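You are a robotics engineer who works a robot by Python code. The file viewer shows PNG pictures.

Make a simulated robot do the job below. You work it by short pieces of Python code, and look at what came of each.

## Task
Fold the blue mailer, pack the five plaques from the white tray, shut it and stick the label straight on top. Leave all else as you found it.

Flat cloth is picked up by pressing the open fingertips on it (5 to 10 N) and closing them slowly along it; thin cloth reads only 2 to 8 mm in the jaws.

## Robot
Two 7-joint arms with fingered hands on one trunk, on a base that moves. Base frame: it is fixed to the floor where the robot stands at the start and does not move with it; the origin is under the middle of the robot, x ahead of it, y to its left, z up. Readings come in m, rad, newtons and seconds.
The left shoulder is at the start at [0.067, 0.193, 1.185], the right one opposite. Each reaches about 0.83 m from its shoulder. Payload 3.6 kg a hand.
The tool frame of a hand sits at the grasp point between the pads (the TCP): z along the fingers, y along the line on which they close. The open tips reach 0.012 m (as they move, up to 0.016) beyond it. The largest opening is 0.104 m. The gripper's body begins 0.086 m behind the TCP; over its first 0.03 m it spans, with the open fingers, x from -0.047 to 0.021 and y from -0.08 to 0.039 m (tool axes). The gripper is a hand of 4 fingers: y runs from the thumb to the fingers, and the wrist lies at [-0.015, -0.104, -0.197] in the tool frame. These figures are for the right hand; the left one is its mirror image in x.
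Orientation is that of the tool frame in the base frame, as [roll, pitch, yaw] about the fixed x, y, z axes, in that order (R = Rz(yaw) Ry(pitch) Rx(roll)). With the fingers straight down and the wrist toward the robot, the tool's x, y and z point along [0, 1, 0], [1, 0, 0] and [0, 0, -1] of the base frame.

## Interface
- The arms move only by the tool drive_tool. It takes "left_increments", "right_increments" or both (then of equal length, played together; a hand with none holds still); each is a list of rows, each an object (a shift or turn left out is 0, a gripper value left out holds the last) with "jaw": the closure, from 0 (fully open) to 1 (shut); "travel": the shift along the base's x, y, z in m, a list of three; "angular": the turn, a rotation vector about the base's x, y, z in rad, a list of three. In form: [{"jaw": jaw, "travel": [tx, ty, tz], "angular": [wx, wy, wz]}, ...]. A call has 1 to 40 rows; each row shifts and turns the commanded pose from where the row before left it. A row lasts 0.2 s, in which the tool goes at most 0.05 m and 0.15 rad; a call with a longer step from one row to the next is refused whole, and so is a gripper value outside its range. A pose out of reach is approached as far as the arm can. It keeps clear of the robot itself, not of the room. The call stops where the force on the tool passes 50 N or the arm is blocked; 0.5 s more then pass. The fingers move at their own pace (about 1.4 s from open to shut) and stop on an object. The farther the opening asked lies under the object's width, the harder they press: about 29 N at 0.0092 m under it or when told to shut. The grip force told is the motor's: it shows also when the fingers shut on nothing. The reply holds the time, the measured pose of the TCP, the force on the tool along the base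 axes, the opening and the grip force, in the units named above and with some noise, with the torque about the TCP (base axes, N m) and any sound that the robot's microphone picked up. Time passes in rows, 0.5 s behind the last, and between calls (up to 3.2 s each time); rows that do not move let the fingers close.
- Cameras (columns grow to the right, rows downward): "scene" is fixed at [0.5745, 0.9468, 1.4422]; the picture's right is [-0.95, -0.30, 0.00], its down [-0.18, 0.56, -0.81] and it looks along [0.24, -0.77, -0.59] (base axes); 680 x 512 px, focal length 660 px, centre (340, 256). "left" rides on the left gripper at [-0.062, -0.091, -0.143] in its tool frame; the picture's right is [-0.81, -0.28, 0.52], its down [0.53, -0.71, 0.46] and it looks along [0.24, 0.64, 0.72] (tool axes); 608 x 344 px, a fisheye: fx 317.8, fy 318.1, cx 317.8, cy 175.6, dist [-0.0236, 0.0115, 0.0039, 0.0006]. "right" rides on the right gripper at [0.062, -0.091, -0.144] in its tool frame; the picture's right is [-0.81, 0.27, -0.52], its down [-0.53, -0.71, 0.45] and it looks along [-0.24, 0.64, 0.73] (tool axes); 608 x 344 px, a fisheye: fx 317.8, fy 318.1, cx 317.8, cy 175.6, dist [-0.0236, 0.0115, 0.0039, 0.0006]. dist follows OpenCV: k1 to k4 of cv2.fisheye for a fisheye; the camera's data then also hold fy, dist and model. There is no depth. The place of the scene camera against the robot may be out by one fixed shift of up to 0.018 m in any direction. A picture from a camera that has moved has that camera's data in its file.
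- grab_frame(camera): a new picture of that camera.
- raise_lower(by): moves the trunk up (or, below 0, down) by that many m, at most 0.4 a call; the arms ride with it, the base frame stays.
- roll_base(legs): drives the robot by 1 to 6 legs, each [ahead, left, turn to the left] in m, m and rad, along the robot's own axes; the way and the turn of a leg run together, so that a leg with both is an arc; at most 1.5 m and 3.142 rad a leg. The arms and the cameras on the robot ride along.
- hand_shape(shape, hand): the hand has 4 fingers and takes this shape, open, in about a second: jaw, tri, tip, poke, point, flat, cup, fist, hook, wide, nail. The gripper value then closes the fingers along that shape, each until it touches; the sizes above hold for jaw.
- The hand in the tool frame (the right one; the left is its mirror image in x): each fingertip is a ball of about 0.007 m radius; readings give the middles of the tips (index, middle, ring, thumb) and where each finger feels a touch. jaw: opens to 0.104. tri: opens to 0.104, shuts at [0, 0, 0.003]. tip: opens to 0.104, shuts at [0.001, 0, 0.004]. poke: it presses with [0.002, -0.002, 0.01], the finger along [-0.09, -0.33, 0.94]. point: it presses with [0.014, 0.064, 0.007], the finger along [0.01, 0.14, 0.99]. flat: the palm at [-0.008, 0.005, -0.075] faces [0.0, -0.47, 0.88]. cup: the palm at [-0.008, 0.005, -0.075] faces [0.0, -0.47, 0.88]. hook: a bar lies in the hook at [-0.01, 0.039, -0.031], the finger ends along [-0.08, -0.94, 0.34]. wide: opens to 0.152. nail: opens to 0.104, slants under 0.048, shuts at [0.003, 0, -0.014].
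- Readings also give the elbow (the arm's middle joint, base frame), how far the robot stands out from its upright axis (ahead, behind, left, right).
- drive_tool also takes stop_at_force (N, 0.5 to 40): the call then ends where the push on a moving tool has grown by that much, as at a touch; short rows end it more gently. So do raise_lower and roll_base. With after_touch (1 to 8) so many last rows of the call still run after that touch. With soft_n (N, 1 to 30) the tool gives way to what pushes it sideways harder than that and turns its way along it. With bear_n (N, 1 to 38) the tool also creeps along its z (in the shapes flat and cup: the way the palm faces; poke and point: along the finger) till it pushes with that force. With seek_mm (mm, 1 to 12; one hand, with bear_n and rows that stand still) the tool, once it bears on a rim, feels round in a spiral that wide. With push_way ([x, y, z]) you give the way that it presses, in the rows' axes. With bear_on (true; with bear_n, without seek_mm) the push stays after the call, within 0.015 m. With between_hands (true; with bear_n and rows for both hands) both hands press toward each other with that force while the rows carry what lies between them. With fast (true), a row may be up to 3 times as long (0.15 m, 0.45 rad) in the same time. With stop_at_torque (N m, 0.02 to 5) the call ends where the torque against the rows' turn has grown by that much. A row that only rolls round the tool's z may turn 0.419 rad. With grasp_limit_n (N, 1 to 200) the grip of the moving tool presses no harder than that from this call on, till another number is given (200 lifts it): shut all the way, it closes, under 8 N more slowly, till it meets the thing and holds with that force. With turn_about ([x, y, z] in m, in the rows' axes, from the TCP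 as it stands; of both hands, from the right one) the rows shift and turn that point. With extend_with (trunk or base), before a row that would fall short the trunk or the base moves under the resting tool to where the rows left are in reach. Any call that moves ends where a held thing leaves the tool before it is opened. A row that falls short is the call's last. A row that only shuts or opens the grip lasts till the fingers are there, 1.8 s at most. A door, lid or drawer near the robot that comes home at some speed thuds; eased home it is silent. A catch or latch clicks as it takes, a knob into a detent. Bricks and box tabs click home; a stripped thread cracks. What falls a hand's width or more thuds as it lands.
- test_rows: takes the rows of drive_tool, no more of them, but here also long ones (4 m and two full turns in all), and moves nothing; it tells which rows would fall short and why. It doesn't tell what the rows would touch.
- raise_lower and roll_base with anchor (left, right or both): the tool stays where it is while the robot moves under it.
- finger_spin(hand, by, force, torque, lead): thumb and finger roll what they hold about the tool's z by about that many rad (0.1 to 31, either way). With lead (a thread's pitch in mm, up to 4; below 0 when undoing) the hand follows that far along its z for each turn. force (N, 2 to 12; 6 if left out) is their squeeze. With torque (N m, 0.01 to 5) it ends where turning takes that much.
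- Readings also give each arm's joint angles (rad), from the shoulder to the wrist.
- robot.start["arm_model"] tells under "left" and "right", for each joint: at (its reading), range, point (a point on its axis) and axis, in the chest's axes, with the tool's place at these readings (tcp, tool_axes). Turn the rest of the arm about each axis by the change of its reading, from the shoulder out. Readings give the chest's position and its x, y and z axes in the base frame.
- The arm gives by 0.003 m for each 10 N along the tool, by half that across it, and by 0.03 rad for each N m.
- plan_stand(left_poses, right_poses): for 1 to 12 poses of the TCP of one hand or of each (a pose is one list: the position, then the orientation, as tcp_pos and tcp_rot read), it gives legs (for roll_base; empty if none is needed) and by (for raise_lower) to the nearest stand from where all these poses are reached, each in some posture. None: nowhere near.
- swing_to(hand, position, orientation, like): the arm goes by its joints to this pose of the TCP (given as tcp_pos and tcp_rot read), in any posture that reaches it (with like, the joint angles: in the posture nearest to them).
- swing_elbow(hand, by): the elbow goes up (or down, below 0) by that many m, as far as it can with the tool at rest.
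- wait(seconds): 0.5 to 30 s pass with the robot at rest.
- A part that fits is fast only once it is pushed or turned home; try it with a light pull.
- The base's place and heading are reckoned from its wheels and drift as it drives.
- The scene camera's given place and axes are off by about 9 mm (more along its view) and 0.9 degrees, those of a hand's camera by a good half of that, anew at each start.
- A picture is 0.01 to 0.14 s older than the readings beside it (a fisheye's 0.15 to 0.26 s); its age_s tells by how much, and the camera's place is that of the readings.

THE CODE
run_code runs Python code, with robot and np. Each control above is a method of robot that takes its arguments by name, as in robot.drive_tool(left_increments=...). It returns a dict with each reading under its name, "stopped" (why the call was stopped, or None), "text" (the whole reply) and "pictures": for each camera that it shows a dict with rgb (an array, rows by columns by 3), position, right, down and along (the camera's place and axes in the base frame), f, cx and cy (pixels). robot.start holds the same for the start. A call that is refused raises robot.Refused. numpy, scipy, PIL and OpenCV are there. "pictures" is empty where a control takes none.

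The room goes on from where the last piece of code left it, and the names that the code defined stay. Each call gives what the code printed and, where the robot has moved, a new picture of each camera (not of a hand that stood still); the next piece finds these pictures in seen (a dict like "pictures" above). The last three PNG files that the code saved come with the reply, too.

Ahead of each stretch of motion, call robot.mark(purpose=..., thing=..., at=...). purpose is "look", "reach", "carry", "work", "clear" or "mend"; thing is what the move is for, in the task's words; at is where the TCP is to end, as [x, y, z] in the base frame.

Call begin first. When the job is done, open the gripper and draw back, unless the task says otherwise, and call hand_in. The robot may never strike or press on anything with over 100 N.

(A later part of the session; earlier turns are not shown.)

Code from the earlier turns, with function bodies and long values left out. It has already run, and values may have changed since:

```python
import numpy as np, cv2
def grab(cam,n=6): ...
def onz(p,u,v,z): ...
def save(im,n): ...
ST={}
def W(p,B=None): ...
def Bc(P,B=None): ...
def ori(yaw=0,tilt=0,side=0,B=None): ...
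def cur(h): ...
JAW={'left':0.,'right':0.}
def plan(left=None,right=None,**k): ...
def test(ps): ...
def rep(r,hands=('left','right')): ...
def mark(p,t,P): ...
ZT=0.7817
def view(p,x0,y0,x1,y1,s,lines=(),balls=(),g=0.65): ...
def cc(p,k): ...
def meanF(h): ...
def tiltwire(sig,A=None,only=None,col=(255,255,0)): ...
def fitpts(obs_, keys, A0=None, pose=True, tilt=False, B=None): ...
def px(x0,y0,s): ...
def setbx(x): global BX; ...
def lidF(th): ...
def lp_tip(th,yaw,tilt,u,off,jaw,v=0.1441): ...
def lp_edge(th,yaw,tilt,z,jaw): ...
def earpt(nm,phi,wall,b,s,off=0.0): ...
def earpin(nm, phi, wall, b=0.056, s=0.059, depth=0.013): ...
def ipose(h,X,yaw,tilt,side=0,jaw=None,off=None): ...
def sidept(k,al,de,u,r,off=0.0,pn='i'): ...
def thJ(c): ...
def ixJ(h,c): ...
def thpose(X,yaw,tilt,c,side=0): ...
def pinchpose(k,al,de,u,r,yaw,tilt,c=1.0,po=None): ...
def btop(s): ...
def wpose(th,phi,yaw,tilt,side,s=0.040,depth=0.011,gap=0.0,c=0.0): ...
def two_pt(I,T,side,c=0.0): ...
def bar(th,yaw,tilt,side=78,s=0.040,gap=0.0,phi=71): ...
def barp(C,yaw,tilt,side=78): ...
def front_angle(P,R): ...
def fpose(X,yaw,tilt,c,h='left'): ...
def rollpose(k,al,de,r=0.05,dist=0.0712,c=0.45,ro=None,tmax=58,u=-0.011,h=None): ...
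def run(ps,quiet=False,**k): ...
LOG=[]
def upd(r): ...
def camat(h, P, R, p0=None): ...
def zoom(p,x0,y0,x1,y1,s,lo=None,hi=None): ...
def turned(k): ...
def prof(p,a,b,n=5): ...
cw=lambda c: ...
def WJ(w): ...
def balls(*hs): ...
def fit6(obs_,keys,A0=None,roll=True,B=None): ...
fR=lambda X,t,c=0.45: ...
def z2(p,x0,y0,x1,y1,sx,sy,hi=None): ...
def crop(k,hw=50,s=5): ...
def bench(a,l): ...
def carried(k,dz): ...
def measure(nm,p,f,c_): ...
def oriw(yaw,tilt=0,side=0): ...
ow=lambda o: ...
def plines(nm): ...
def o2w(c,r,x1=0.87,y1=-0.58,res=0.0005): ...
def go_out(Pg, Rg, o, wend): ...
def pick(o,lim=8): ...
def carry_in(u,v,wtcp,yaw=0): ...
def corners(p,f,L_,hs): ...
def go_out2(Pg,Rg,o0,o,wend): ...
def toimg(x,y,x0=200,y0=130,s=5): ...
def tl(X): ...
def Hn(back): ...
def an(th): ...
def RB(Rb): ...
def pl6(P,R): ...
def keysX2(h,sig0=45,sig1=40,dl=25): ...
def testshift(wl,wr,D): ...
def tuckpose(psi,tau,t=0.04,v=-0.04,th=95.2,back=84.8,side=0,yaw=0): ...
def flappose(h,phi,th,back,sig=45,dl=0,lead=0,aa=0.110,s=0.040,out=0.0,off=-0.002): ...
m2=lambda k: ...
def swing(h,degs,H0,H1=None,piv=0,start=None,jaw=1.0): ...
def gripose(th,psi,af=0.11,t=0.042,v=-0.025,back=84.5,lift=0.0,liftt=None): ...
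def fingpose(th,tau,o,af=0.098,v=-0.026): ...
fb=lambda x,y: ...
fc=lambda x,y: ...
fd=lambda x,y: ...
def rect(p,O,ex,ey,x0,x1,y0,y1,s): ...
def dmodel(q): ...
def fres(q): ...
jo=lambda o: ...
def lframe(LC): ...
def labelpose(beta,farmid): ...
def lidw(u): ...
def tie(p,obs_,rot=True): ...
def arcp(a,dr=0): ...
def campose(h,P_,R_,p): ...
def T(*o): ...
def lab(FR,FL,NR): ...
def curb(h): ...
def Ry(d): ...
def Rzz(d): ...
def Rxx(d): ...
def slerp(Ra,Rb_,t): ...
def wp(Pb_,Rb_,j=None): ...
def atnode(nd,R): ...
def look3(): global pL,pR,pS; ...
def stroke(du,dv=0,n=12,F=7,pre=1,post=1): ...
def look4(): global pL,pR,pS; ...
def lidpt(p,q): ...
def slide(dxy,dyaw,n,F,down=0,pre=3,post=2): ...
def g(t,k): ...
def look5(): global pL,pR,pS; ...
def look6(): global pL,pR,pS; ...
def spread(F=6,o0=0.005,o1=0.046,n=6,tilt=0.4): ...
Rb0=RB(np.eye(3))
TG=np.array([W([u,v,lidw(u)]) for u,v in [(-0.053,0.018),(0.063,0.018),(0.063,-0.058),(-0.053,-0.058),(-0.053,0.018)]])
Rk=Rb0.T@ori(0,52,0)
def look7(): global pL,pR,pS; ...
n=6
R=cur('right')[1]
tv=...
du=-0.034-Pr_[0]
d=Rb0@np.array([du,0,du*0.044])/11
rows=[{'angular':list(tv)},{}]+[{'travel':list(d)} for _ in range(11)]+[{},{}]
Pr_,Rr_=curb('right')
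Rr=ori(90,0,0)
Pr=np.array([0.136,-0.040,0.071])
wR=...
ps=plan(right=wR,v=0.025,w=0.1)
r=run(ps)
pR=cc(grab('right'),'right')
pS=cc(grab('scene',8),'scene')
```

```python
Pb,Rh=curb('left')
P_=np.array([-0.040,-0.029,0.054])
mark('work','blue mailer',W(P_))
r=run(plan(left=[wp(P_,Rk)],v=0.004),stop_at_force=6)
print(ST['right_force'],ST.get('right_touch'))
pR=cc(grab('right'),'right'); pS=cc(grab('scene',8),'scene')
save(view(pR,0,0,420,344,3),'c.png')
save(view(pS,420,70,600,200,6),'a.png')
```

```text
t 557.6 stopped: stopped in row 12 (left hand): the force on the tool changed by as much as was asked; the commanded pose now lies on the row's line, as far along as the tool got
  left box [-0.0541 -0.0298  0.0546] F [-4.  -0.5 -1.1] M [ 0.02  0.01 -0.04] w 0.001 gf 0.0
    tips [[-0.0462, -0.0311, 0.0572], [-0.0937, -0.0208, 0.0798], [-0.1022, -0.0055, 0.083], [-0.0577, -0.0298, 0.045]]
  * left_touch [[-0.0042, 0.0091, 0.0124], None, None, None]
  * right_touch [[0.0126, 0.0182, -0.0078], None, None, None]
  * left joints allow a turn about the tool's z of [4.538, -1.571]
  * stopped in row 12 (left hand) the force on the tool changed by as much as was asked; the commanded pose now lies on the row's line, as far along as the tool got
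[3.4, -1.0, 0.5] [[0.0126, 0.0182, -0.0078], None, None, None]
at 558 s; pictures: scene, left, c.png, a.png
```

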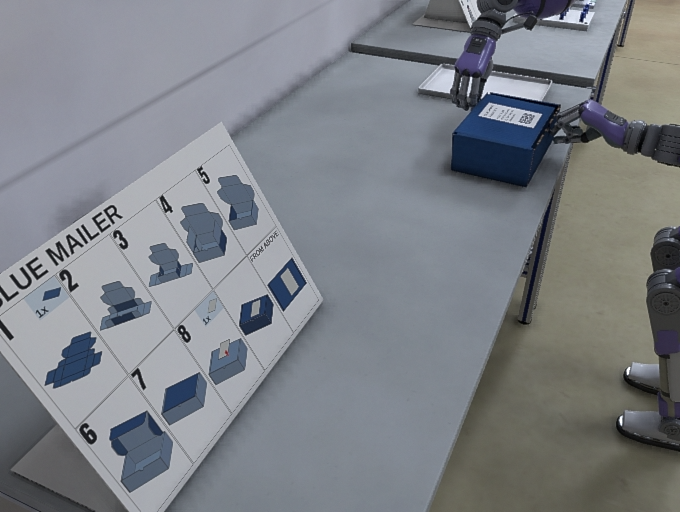

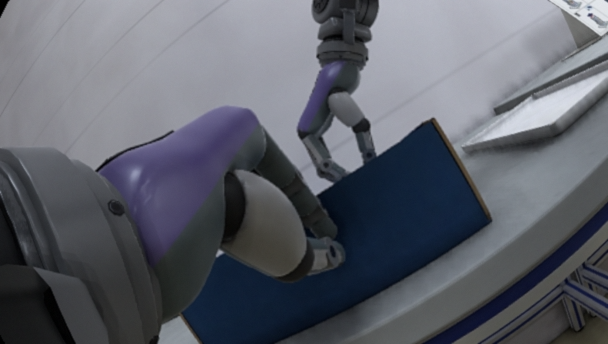

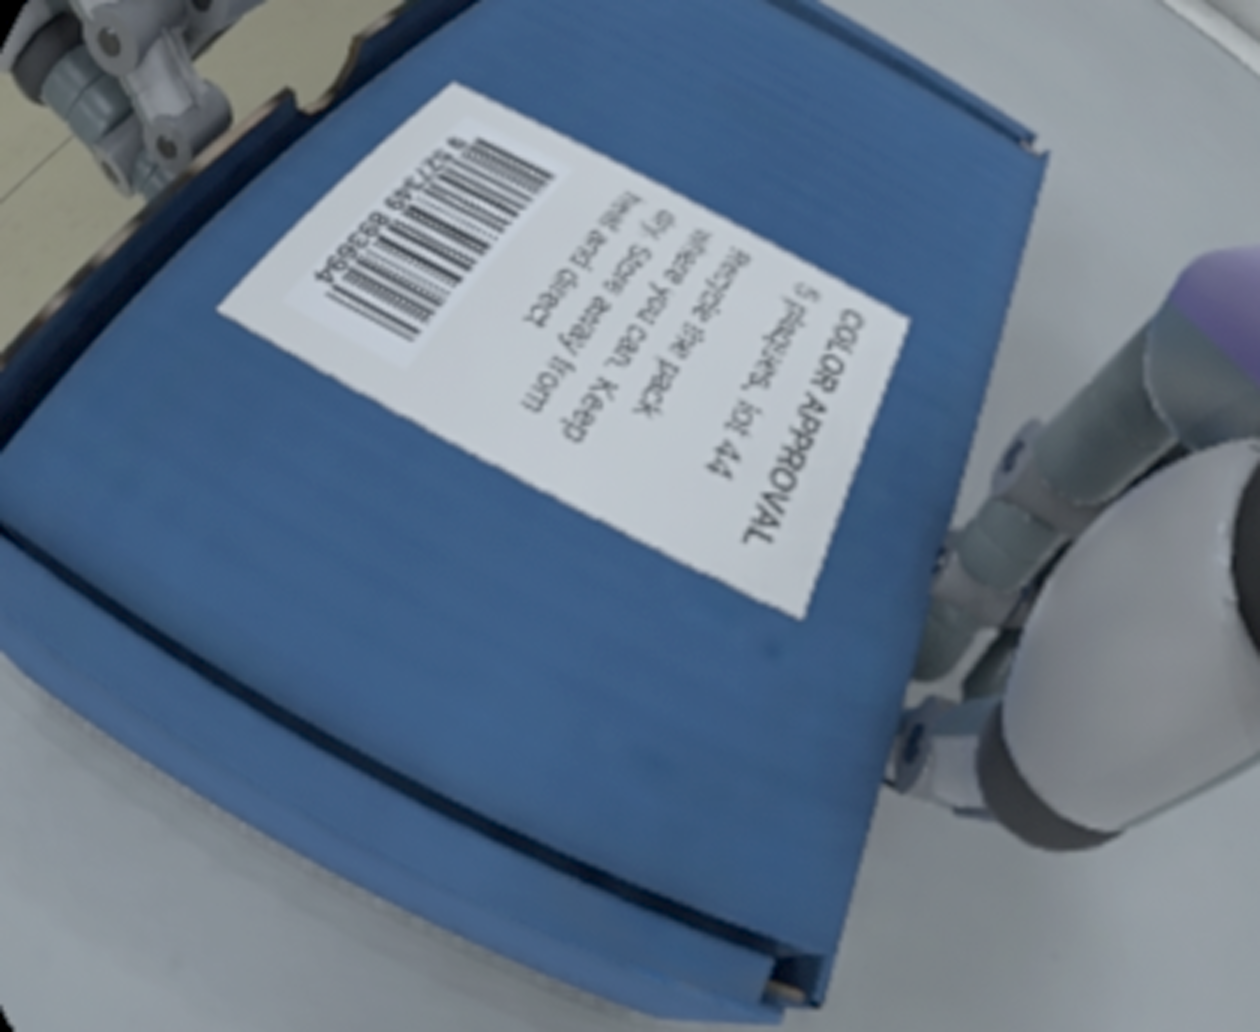

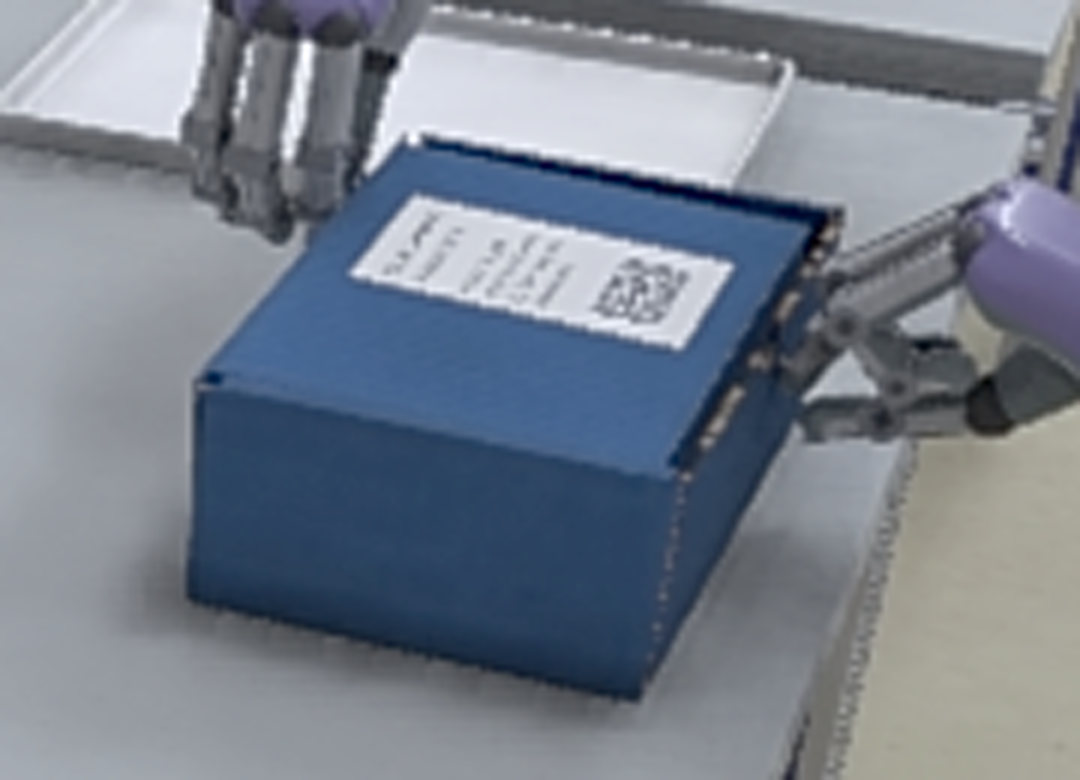

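```python
Pb,Rh=curb('left')
P_=Pb+np.array([0.013,0,0.001])
mark('work','blue mailer',W(P_))
r=run(plan(left=[wp(P_,Rk)],v=0.0015),stop_at_force=5)
print(ST['right_force'],ST.get('right_touch'))
pR=cc(grab('right'),'right'); pS=cc(grab('scene',8),'scene')
save(view(pR,0,0,420,344,3),'c.png')
save(view(pS,420,70,600,200,6),'a.png')
```

```text
t 560.2 stopped: stopped in row 10 (left hand): the force on the tool changed by as much as was asked; the commanded pose now lies on the row's line, as far along as the tool got
  left box [-0.0469 -0.0278  0.0519] F [-5.3 -1.  -2.3] M [ 0.02 -0.01 -0.02] w 0.0014 gf 0.1
    tips [[-0.0364, -0.0286, 0.0564], [-0.0865, -0.0189, 0.0772], [-0.095, -0.0036, 0.0805], [-0.0506, -0.0278, 0.0423]]
  * left_touch [[-0.0033, 0.0118, 0.013], None, None, None]
  * right_touch [[0.0131, 0.0183, -0.0078], None, None, None]
  * left joints allow a turn about the tool's z of [4.712, -1.571]
  * stopped in row 10 (left hand) the force on the tool changed by as much as was asked; the commanded pose now lies on the row's line, as far along as the tool got
[4.9, -1.2, -0.3] [[0.0131, 0.0183, -0.0078], None, None, None]
at 560 s; pictures: scene, left, c.png, a.png
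```

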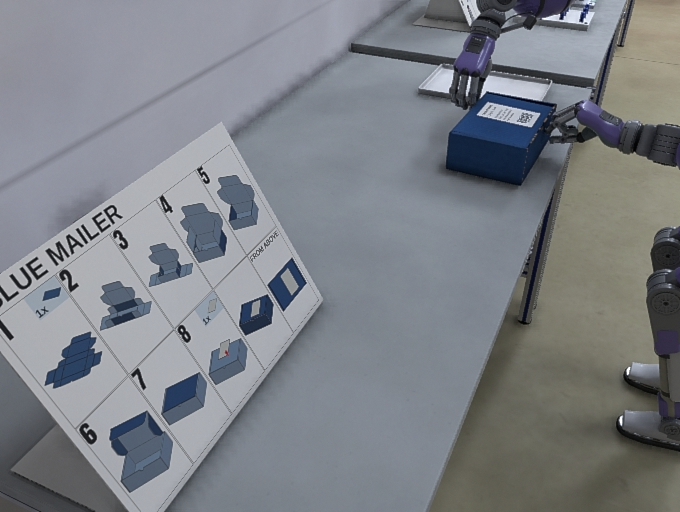

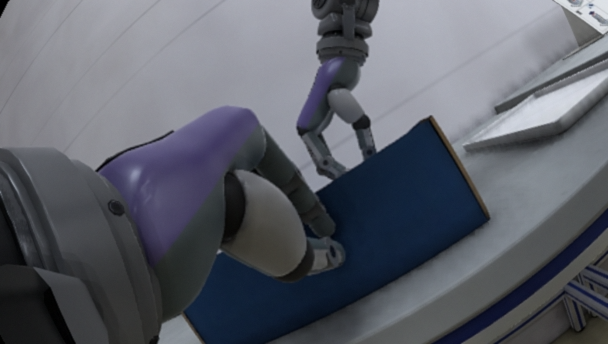

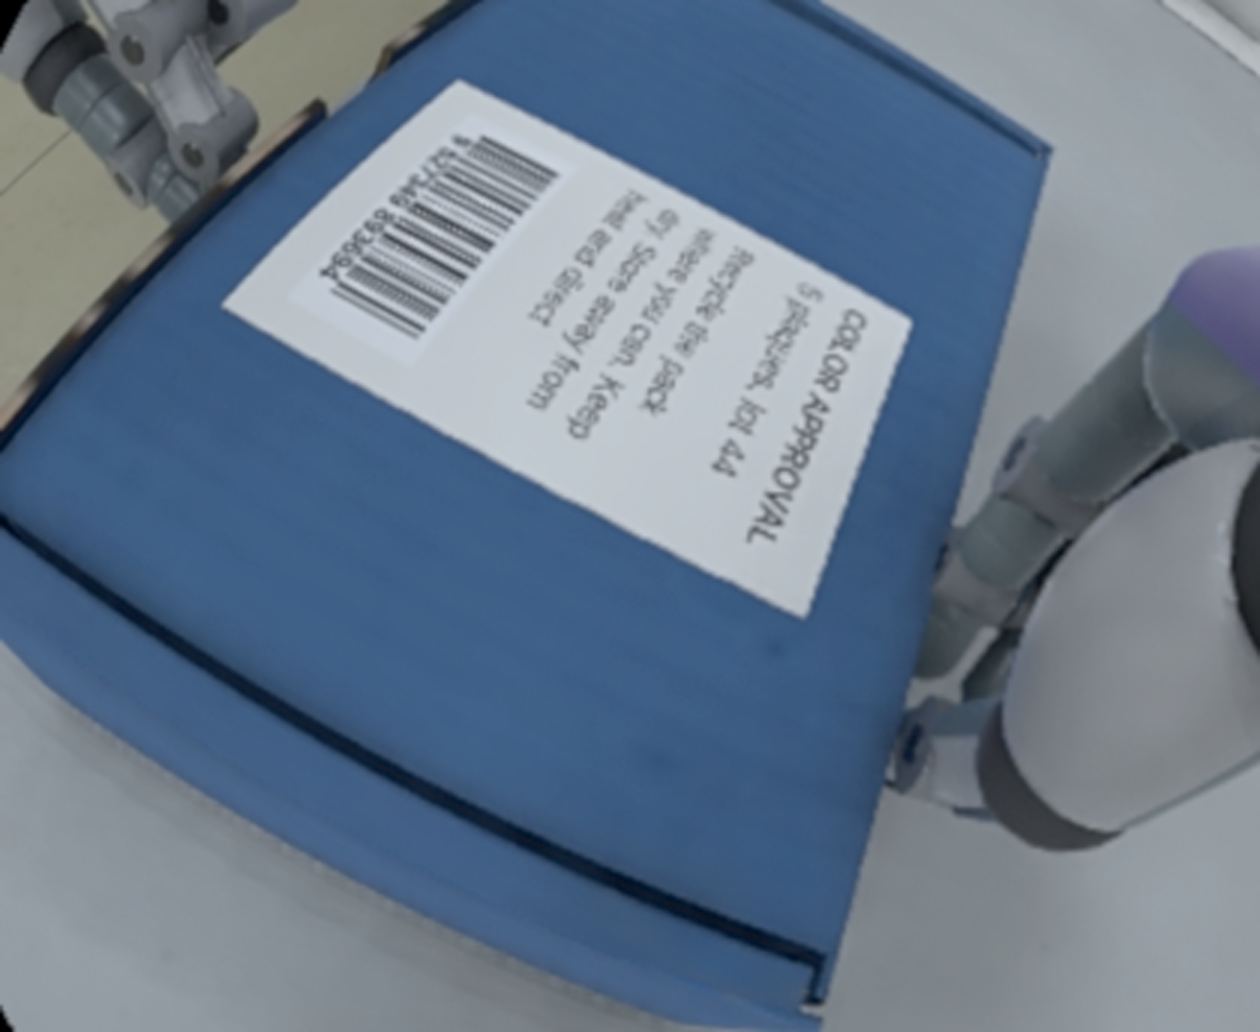

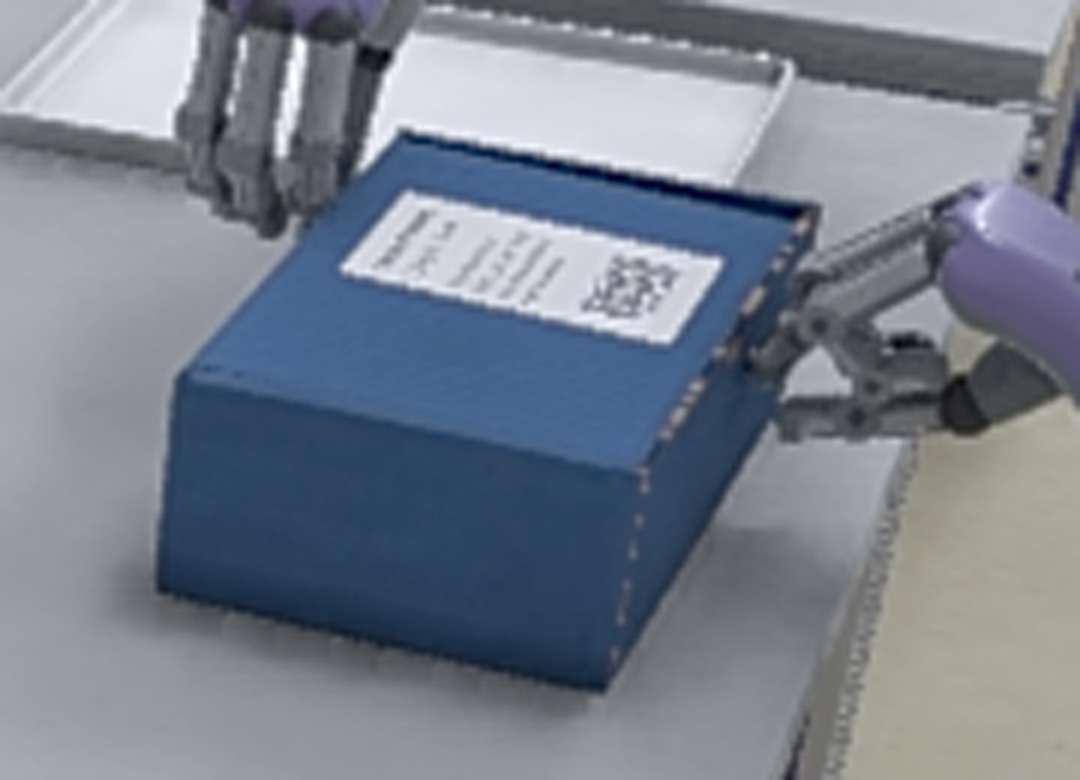

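```python
Pb,Rh=curb('left'); Pr_,Rr_=curb('right'); print(ST['time_s'],Pb.round(4),Pr_.round(4))
PL=np.array([-0.135,0.150,0.150]); PRr=np.array([0.105,-0.160,0.225])
wL=[wp(Pb+np.array([-0.018,0,0.002]),Rh,JAW['left']),wp(np.array([-0.110,0.000,0.075]),Rh,JAW['left']),(W(PL),ori(-15,50,0),0.0)]
wR=[wp(Pr_+np.array([0.012,0,0.006]),Rr_,JAW['right']),wp(Pr_+np.array([0.012,-0.015,0.060]),Rr_,JAW['right']),(W(PRr),ori(58,0,0),0.0)]
ps=plan(left=wL,right=wR,v=0.022,w=0.1)
t=robot.test_rows(left_increments=None) if False else None
test(ps)
```

```text
560.2 [-0.0469 -0.0278  0.0519] [ 0.1401 -0.0444  0.0694]
{'left': 13, 'right': 13} left hand would fall short: row 11, 12, 13 (row 11: joint 1, 7 at its end (1 is at the shoulder); short by 0.012 m and 0.017 rad; another posture of the arm reaches the last pose; with extend_with the robot looks for a place from which the rows are in reach)
left fingertips at the last pose, as now bent (base frame): [[0.498, -0.188, 0.937], [0.46, -0.155, 0.96], [0.461, -0.137, 0.962], [0.486, -0.18, 0.923]]
right fingertips at the last pose, as now bent (base frame): [[0.644, -0.529, 1.003], [0.657, -0.541, 1.003], [0.669, -0.553, 1.007], [0.634, -0.547, 1.004]]
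at 560 s; pictures: scene
```

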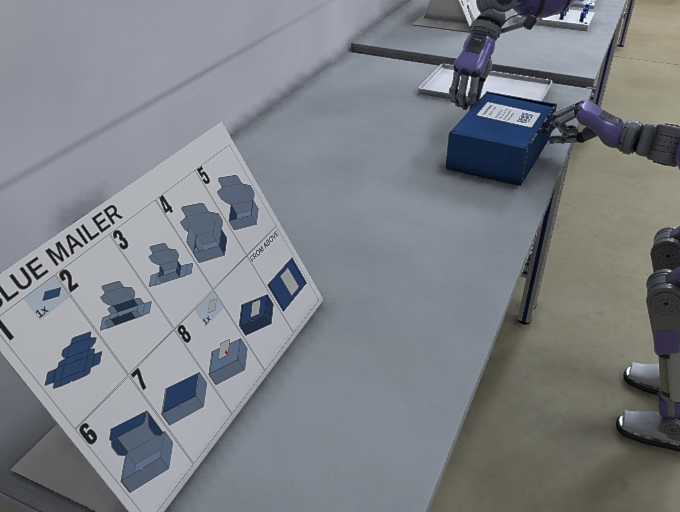

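```python
for PL,yw,tl in [([-0.135,0.150,0.150],5,50),([-0.125,0.130,0.170],10,50),([-0.140,0.100,0.150],8,55),([-0.120,0.170,0.170],15,45)]:
    wL=[wp(Pb+np.array([-0.018,0,0.002]),Rh,JAW['left']),wp(np.array([-0.110,0.000,0.075]),Rh,JAW['left']),(W(PL),ori(yw,tl,0),0.0)]
    print(PL,yw,tl); test(plan(left=wL,right=wR,v=0.022,w=0.1))
```

```text
[-0.135, 0.15, 0.15] 5 50
{'left': 13, 'right': 13} every row is in reach
left fingertips at the last pose, as now bent (base frame): [[0.5, -0.184, 0.937], [0.453, -0.166, 0.96], [0.448, -0.149, 0.962], [0.486, -0.181, 0.923]]
right fingertips at the last pose, as now bent (base frame): [[0.644, -0.529, 1.003], [0.657, -0.541, 1.003], [0.669, -0.553, 1.007], [0.634, -0.547, 1.004]]
[-0.125, 0.13, 0.17] 10 50
{'left': 12, 'right': 12} every row is in reach
left fingertips at the last pose, as now bent (base frame): [[0.505, -0.205, 0.957], [0.457, -0.192, 0.98], [0.45, -0.175, 0.982], [0.49, -0.203, 0.943]]
right fingertips at the last pose, as now bent (base frame): [[0.644, -0.529, 1.003], [0.657, -0.541, 1.003], [0.668, -0.553, 1.007], [0.634, -0.548, 1.004]]
[-0.14, 0.1, 0.15] 8 55
{'left': 11, 'right': 11} every row is in reach
left fingertips at the last pose, as now bent (base frame): [[0.482, -0.231, 0.938], [0.433, -0.215, 0.956], [0.426, -0.198, 0.958], [0.469, -0.228, 0.923]]
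right fingertips at the last pose, as now bent (base frame): [[0.644, -0.529, 1.003], [0.657, -0.541, 1.003], [0.669, -0.553, 1.007], [0.634, -0.547, 1.004]]
[-0.12, 0.17, 0.17] 15 45
{'left': 14, 'right': 14} every row is in reach
left fingertips at the last pose, as now bent (base frame): [[0.52, -0.167, 0.956], [0.473, -0.158, 0.983], [0.465, -0.142, 0.986], [0.504, -0.166, 0.943]]
right fingertips at the last pose, as now bent (base frame): [[0.644, -0.529, 1.003], [0.657, -0.541, 1.003], [0.669, -0.553, 1.007], [0.634, -0.547, 1.004]]
at 560 s; pictures: scene
```

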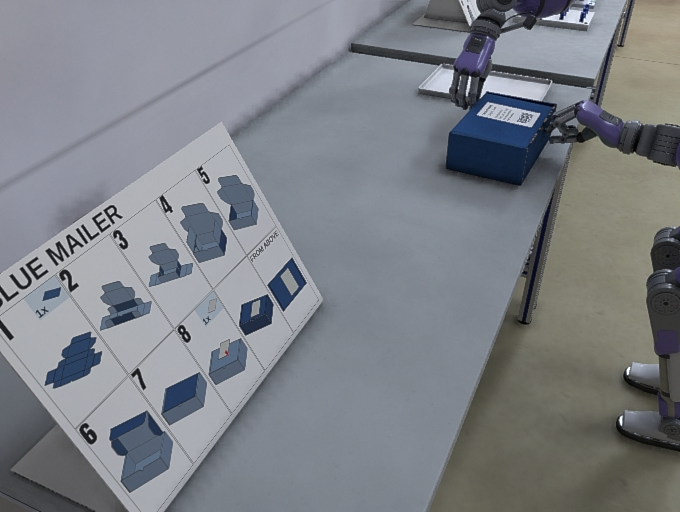

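```python
PL=np.array([-0.135,0.150,0.150])
wL=[wp(Pb+np.array([-0.018,0,0.002]),Rh,JAW['left']),wp(np.array([-0.110,0.000,0.075]),Rh,JAW['left']),(W(PL),ori(5,50,0),0.0)]
ps=plan(left=wL,right=wR,v=0.020,w=0.1)
mark('clear','blue mailer',W(PL))
r=run(ps)
pR=cc(grab('right',8),'right'); pS=cc(grab('scene',8),'scene'); pL=cc(grab('left'),'left')
save(view(pR,40,20,300,280,4),'c.png')
save(view(pS,400,40,620,200,5),'a.png')
print(ST.get('heard'))
```

```text
t 563.6 stopped: None
  left box [-0.1344  0.1489  0.1512] F [ 0.4 -0.3  0.3] M [ 0.03 -0.    0.01] w 0.0937 gf 0.1
    tips [[-0.0978, 0.1523, 0.1919], [-0.1739, 0.1546, 0.1775], [-0.1836, 0.1692, 0.1809], [-0.1678, 0.1472, 0.1084]]
  right box [ 0.1027 -0.1569  0.2258] F [0.6 0.7 0.3] M [-0.01 -0.   -0.02] w 0.0969 gf 0.1
    tips [[0.1279, -0.1046, 0.2225], [0.1427, -0.1135, 0.2224], [0.1544, -0.1238, 0.227], [0.0718, -0.206, 0.2235]]
  * left joints allow a turn about the tool's z of [0.524, -0.698]
  * right joints allow a turn about the tool's z of [2.618, -1.745]
click, click
at 565 s; pictures: scene, right, left, c.png, a.png
```

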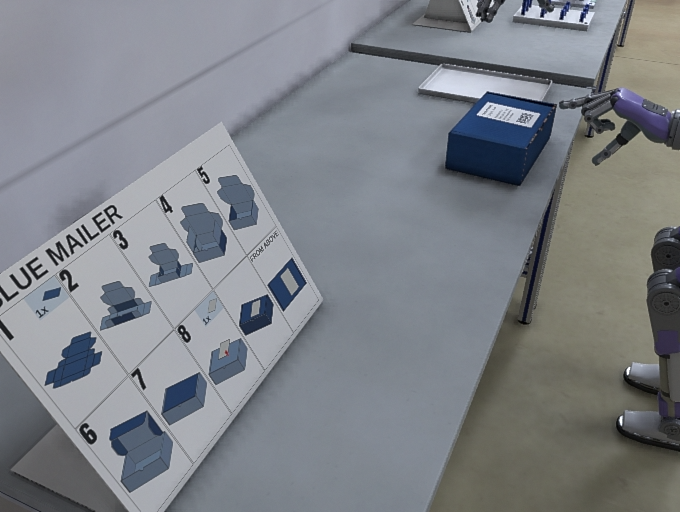

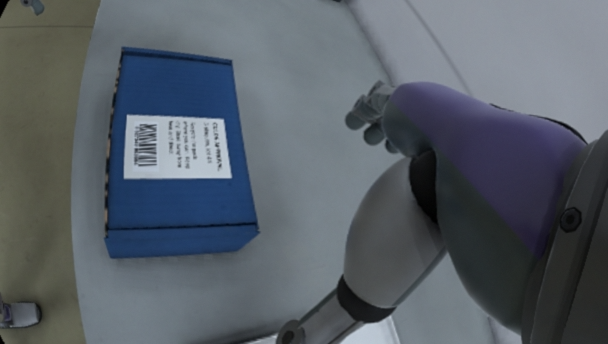

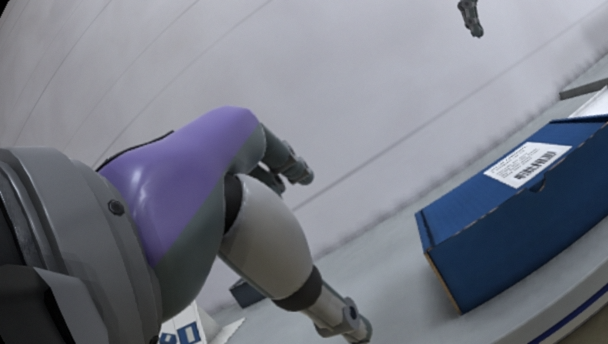

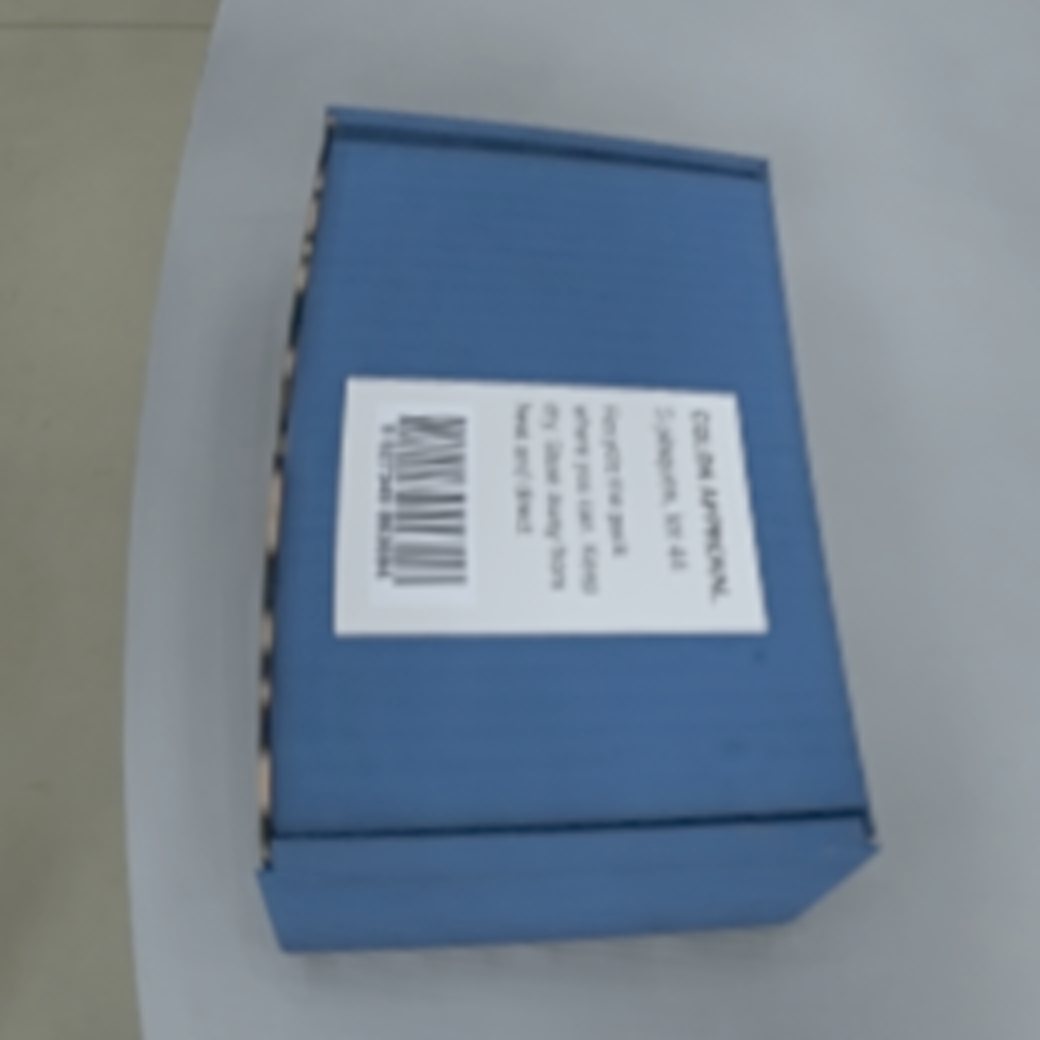

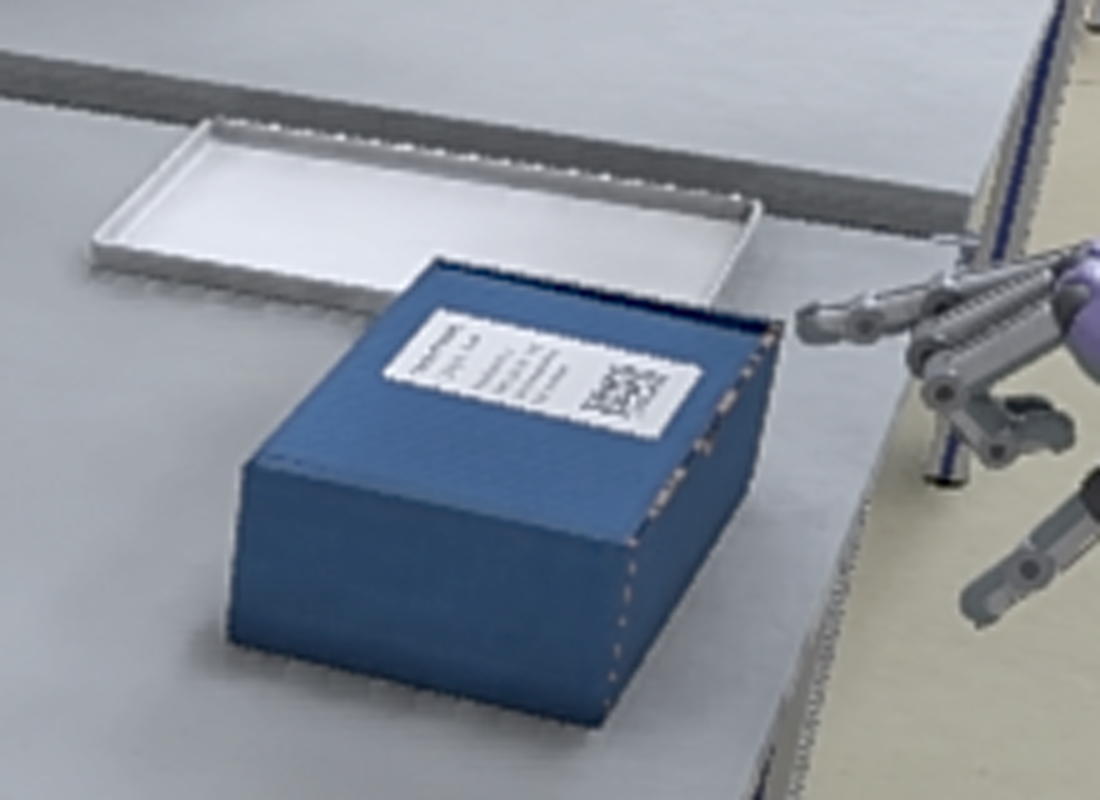

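```python
print([(g(t,'time_s'),g(t,'heard')) for t in LOG if g(t,'heard')])
a=px(40,20,4)
def P2(q,w): return Bc(onz(pR,*a(*q),ZT+w))[:2]
NL,NR,FL,FR=P2((347,377),0.076),P2((335,635),0.076),P2((736,394),0.0805),P2((768,632),0.0805)
f1,f2=P2((335,140),0.075),P2((275,833),0.075); h1,h2=P2((769,182),0.081),P2((868,812),0.081)
ang=lambda v: np.degrees(np.arctan2(v[1],v[0]))
print('label sides',[round(np.linalg.norm(x),4) for x in (NL-NR,FL-FR,FL-NL,FR-NR)])
print('label near/far edge',ang(NL-NR).round(1),ang(FL-FR).round(1),'| lid front/hinge',ang(f1-f2).round(1),ang(h1-h2).round(1))
print('label long edges',ang(FL-NL).round(1),ang(FR-NR).round(1),'| lid sides',ang(h1-f1).round(1),ang(h2-f2).round(1))
ev=(h1-h2)/np.linalg.norm(h1-h2); eu=np.array([ev[1],-ev[0]]); dc=(NL+NR+FL+FR)/4-(f1+f2+h1+h2)/4
print('label centre from lid centre (back, left)',round(dc@eu,4),round(dc@ev,4))
s0=robot.start['pictures']['scene']['rgb']
save(np.hstack([s0,pS['rgb']]),'a.png')
```

```text
[('282.2', 'click, click'), ('287.6', 'click, click')]
label sides [np.float64(0.0776), np.float64(0.0777), np.float64(0.1153), np.float64(0.115)]
label near/far edge 94.7 94.5 | lid front/hinge 94.2 94.3
label long edges 4.5 4.5 | lid sides 3.8 3.7
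label centre from lid centre (back, left) -0.0021 -0.0215
at 565 s; pictures: a.png
```

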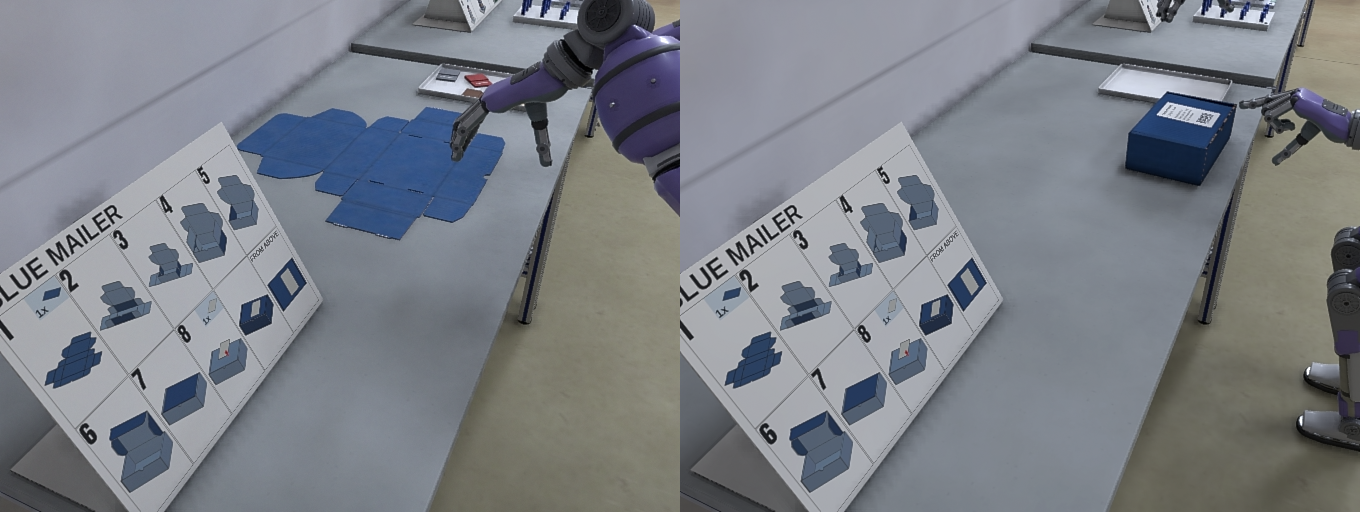

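Request:
hand_in()

```text
Handed in.
```

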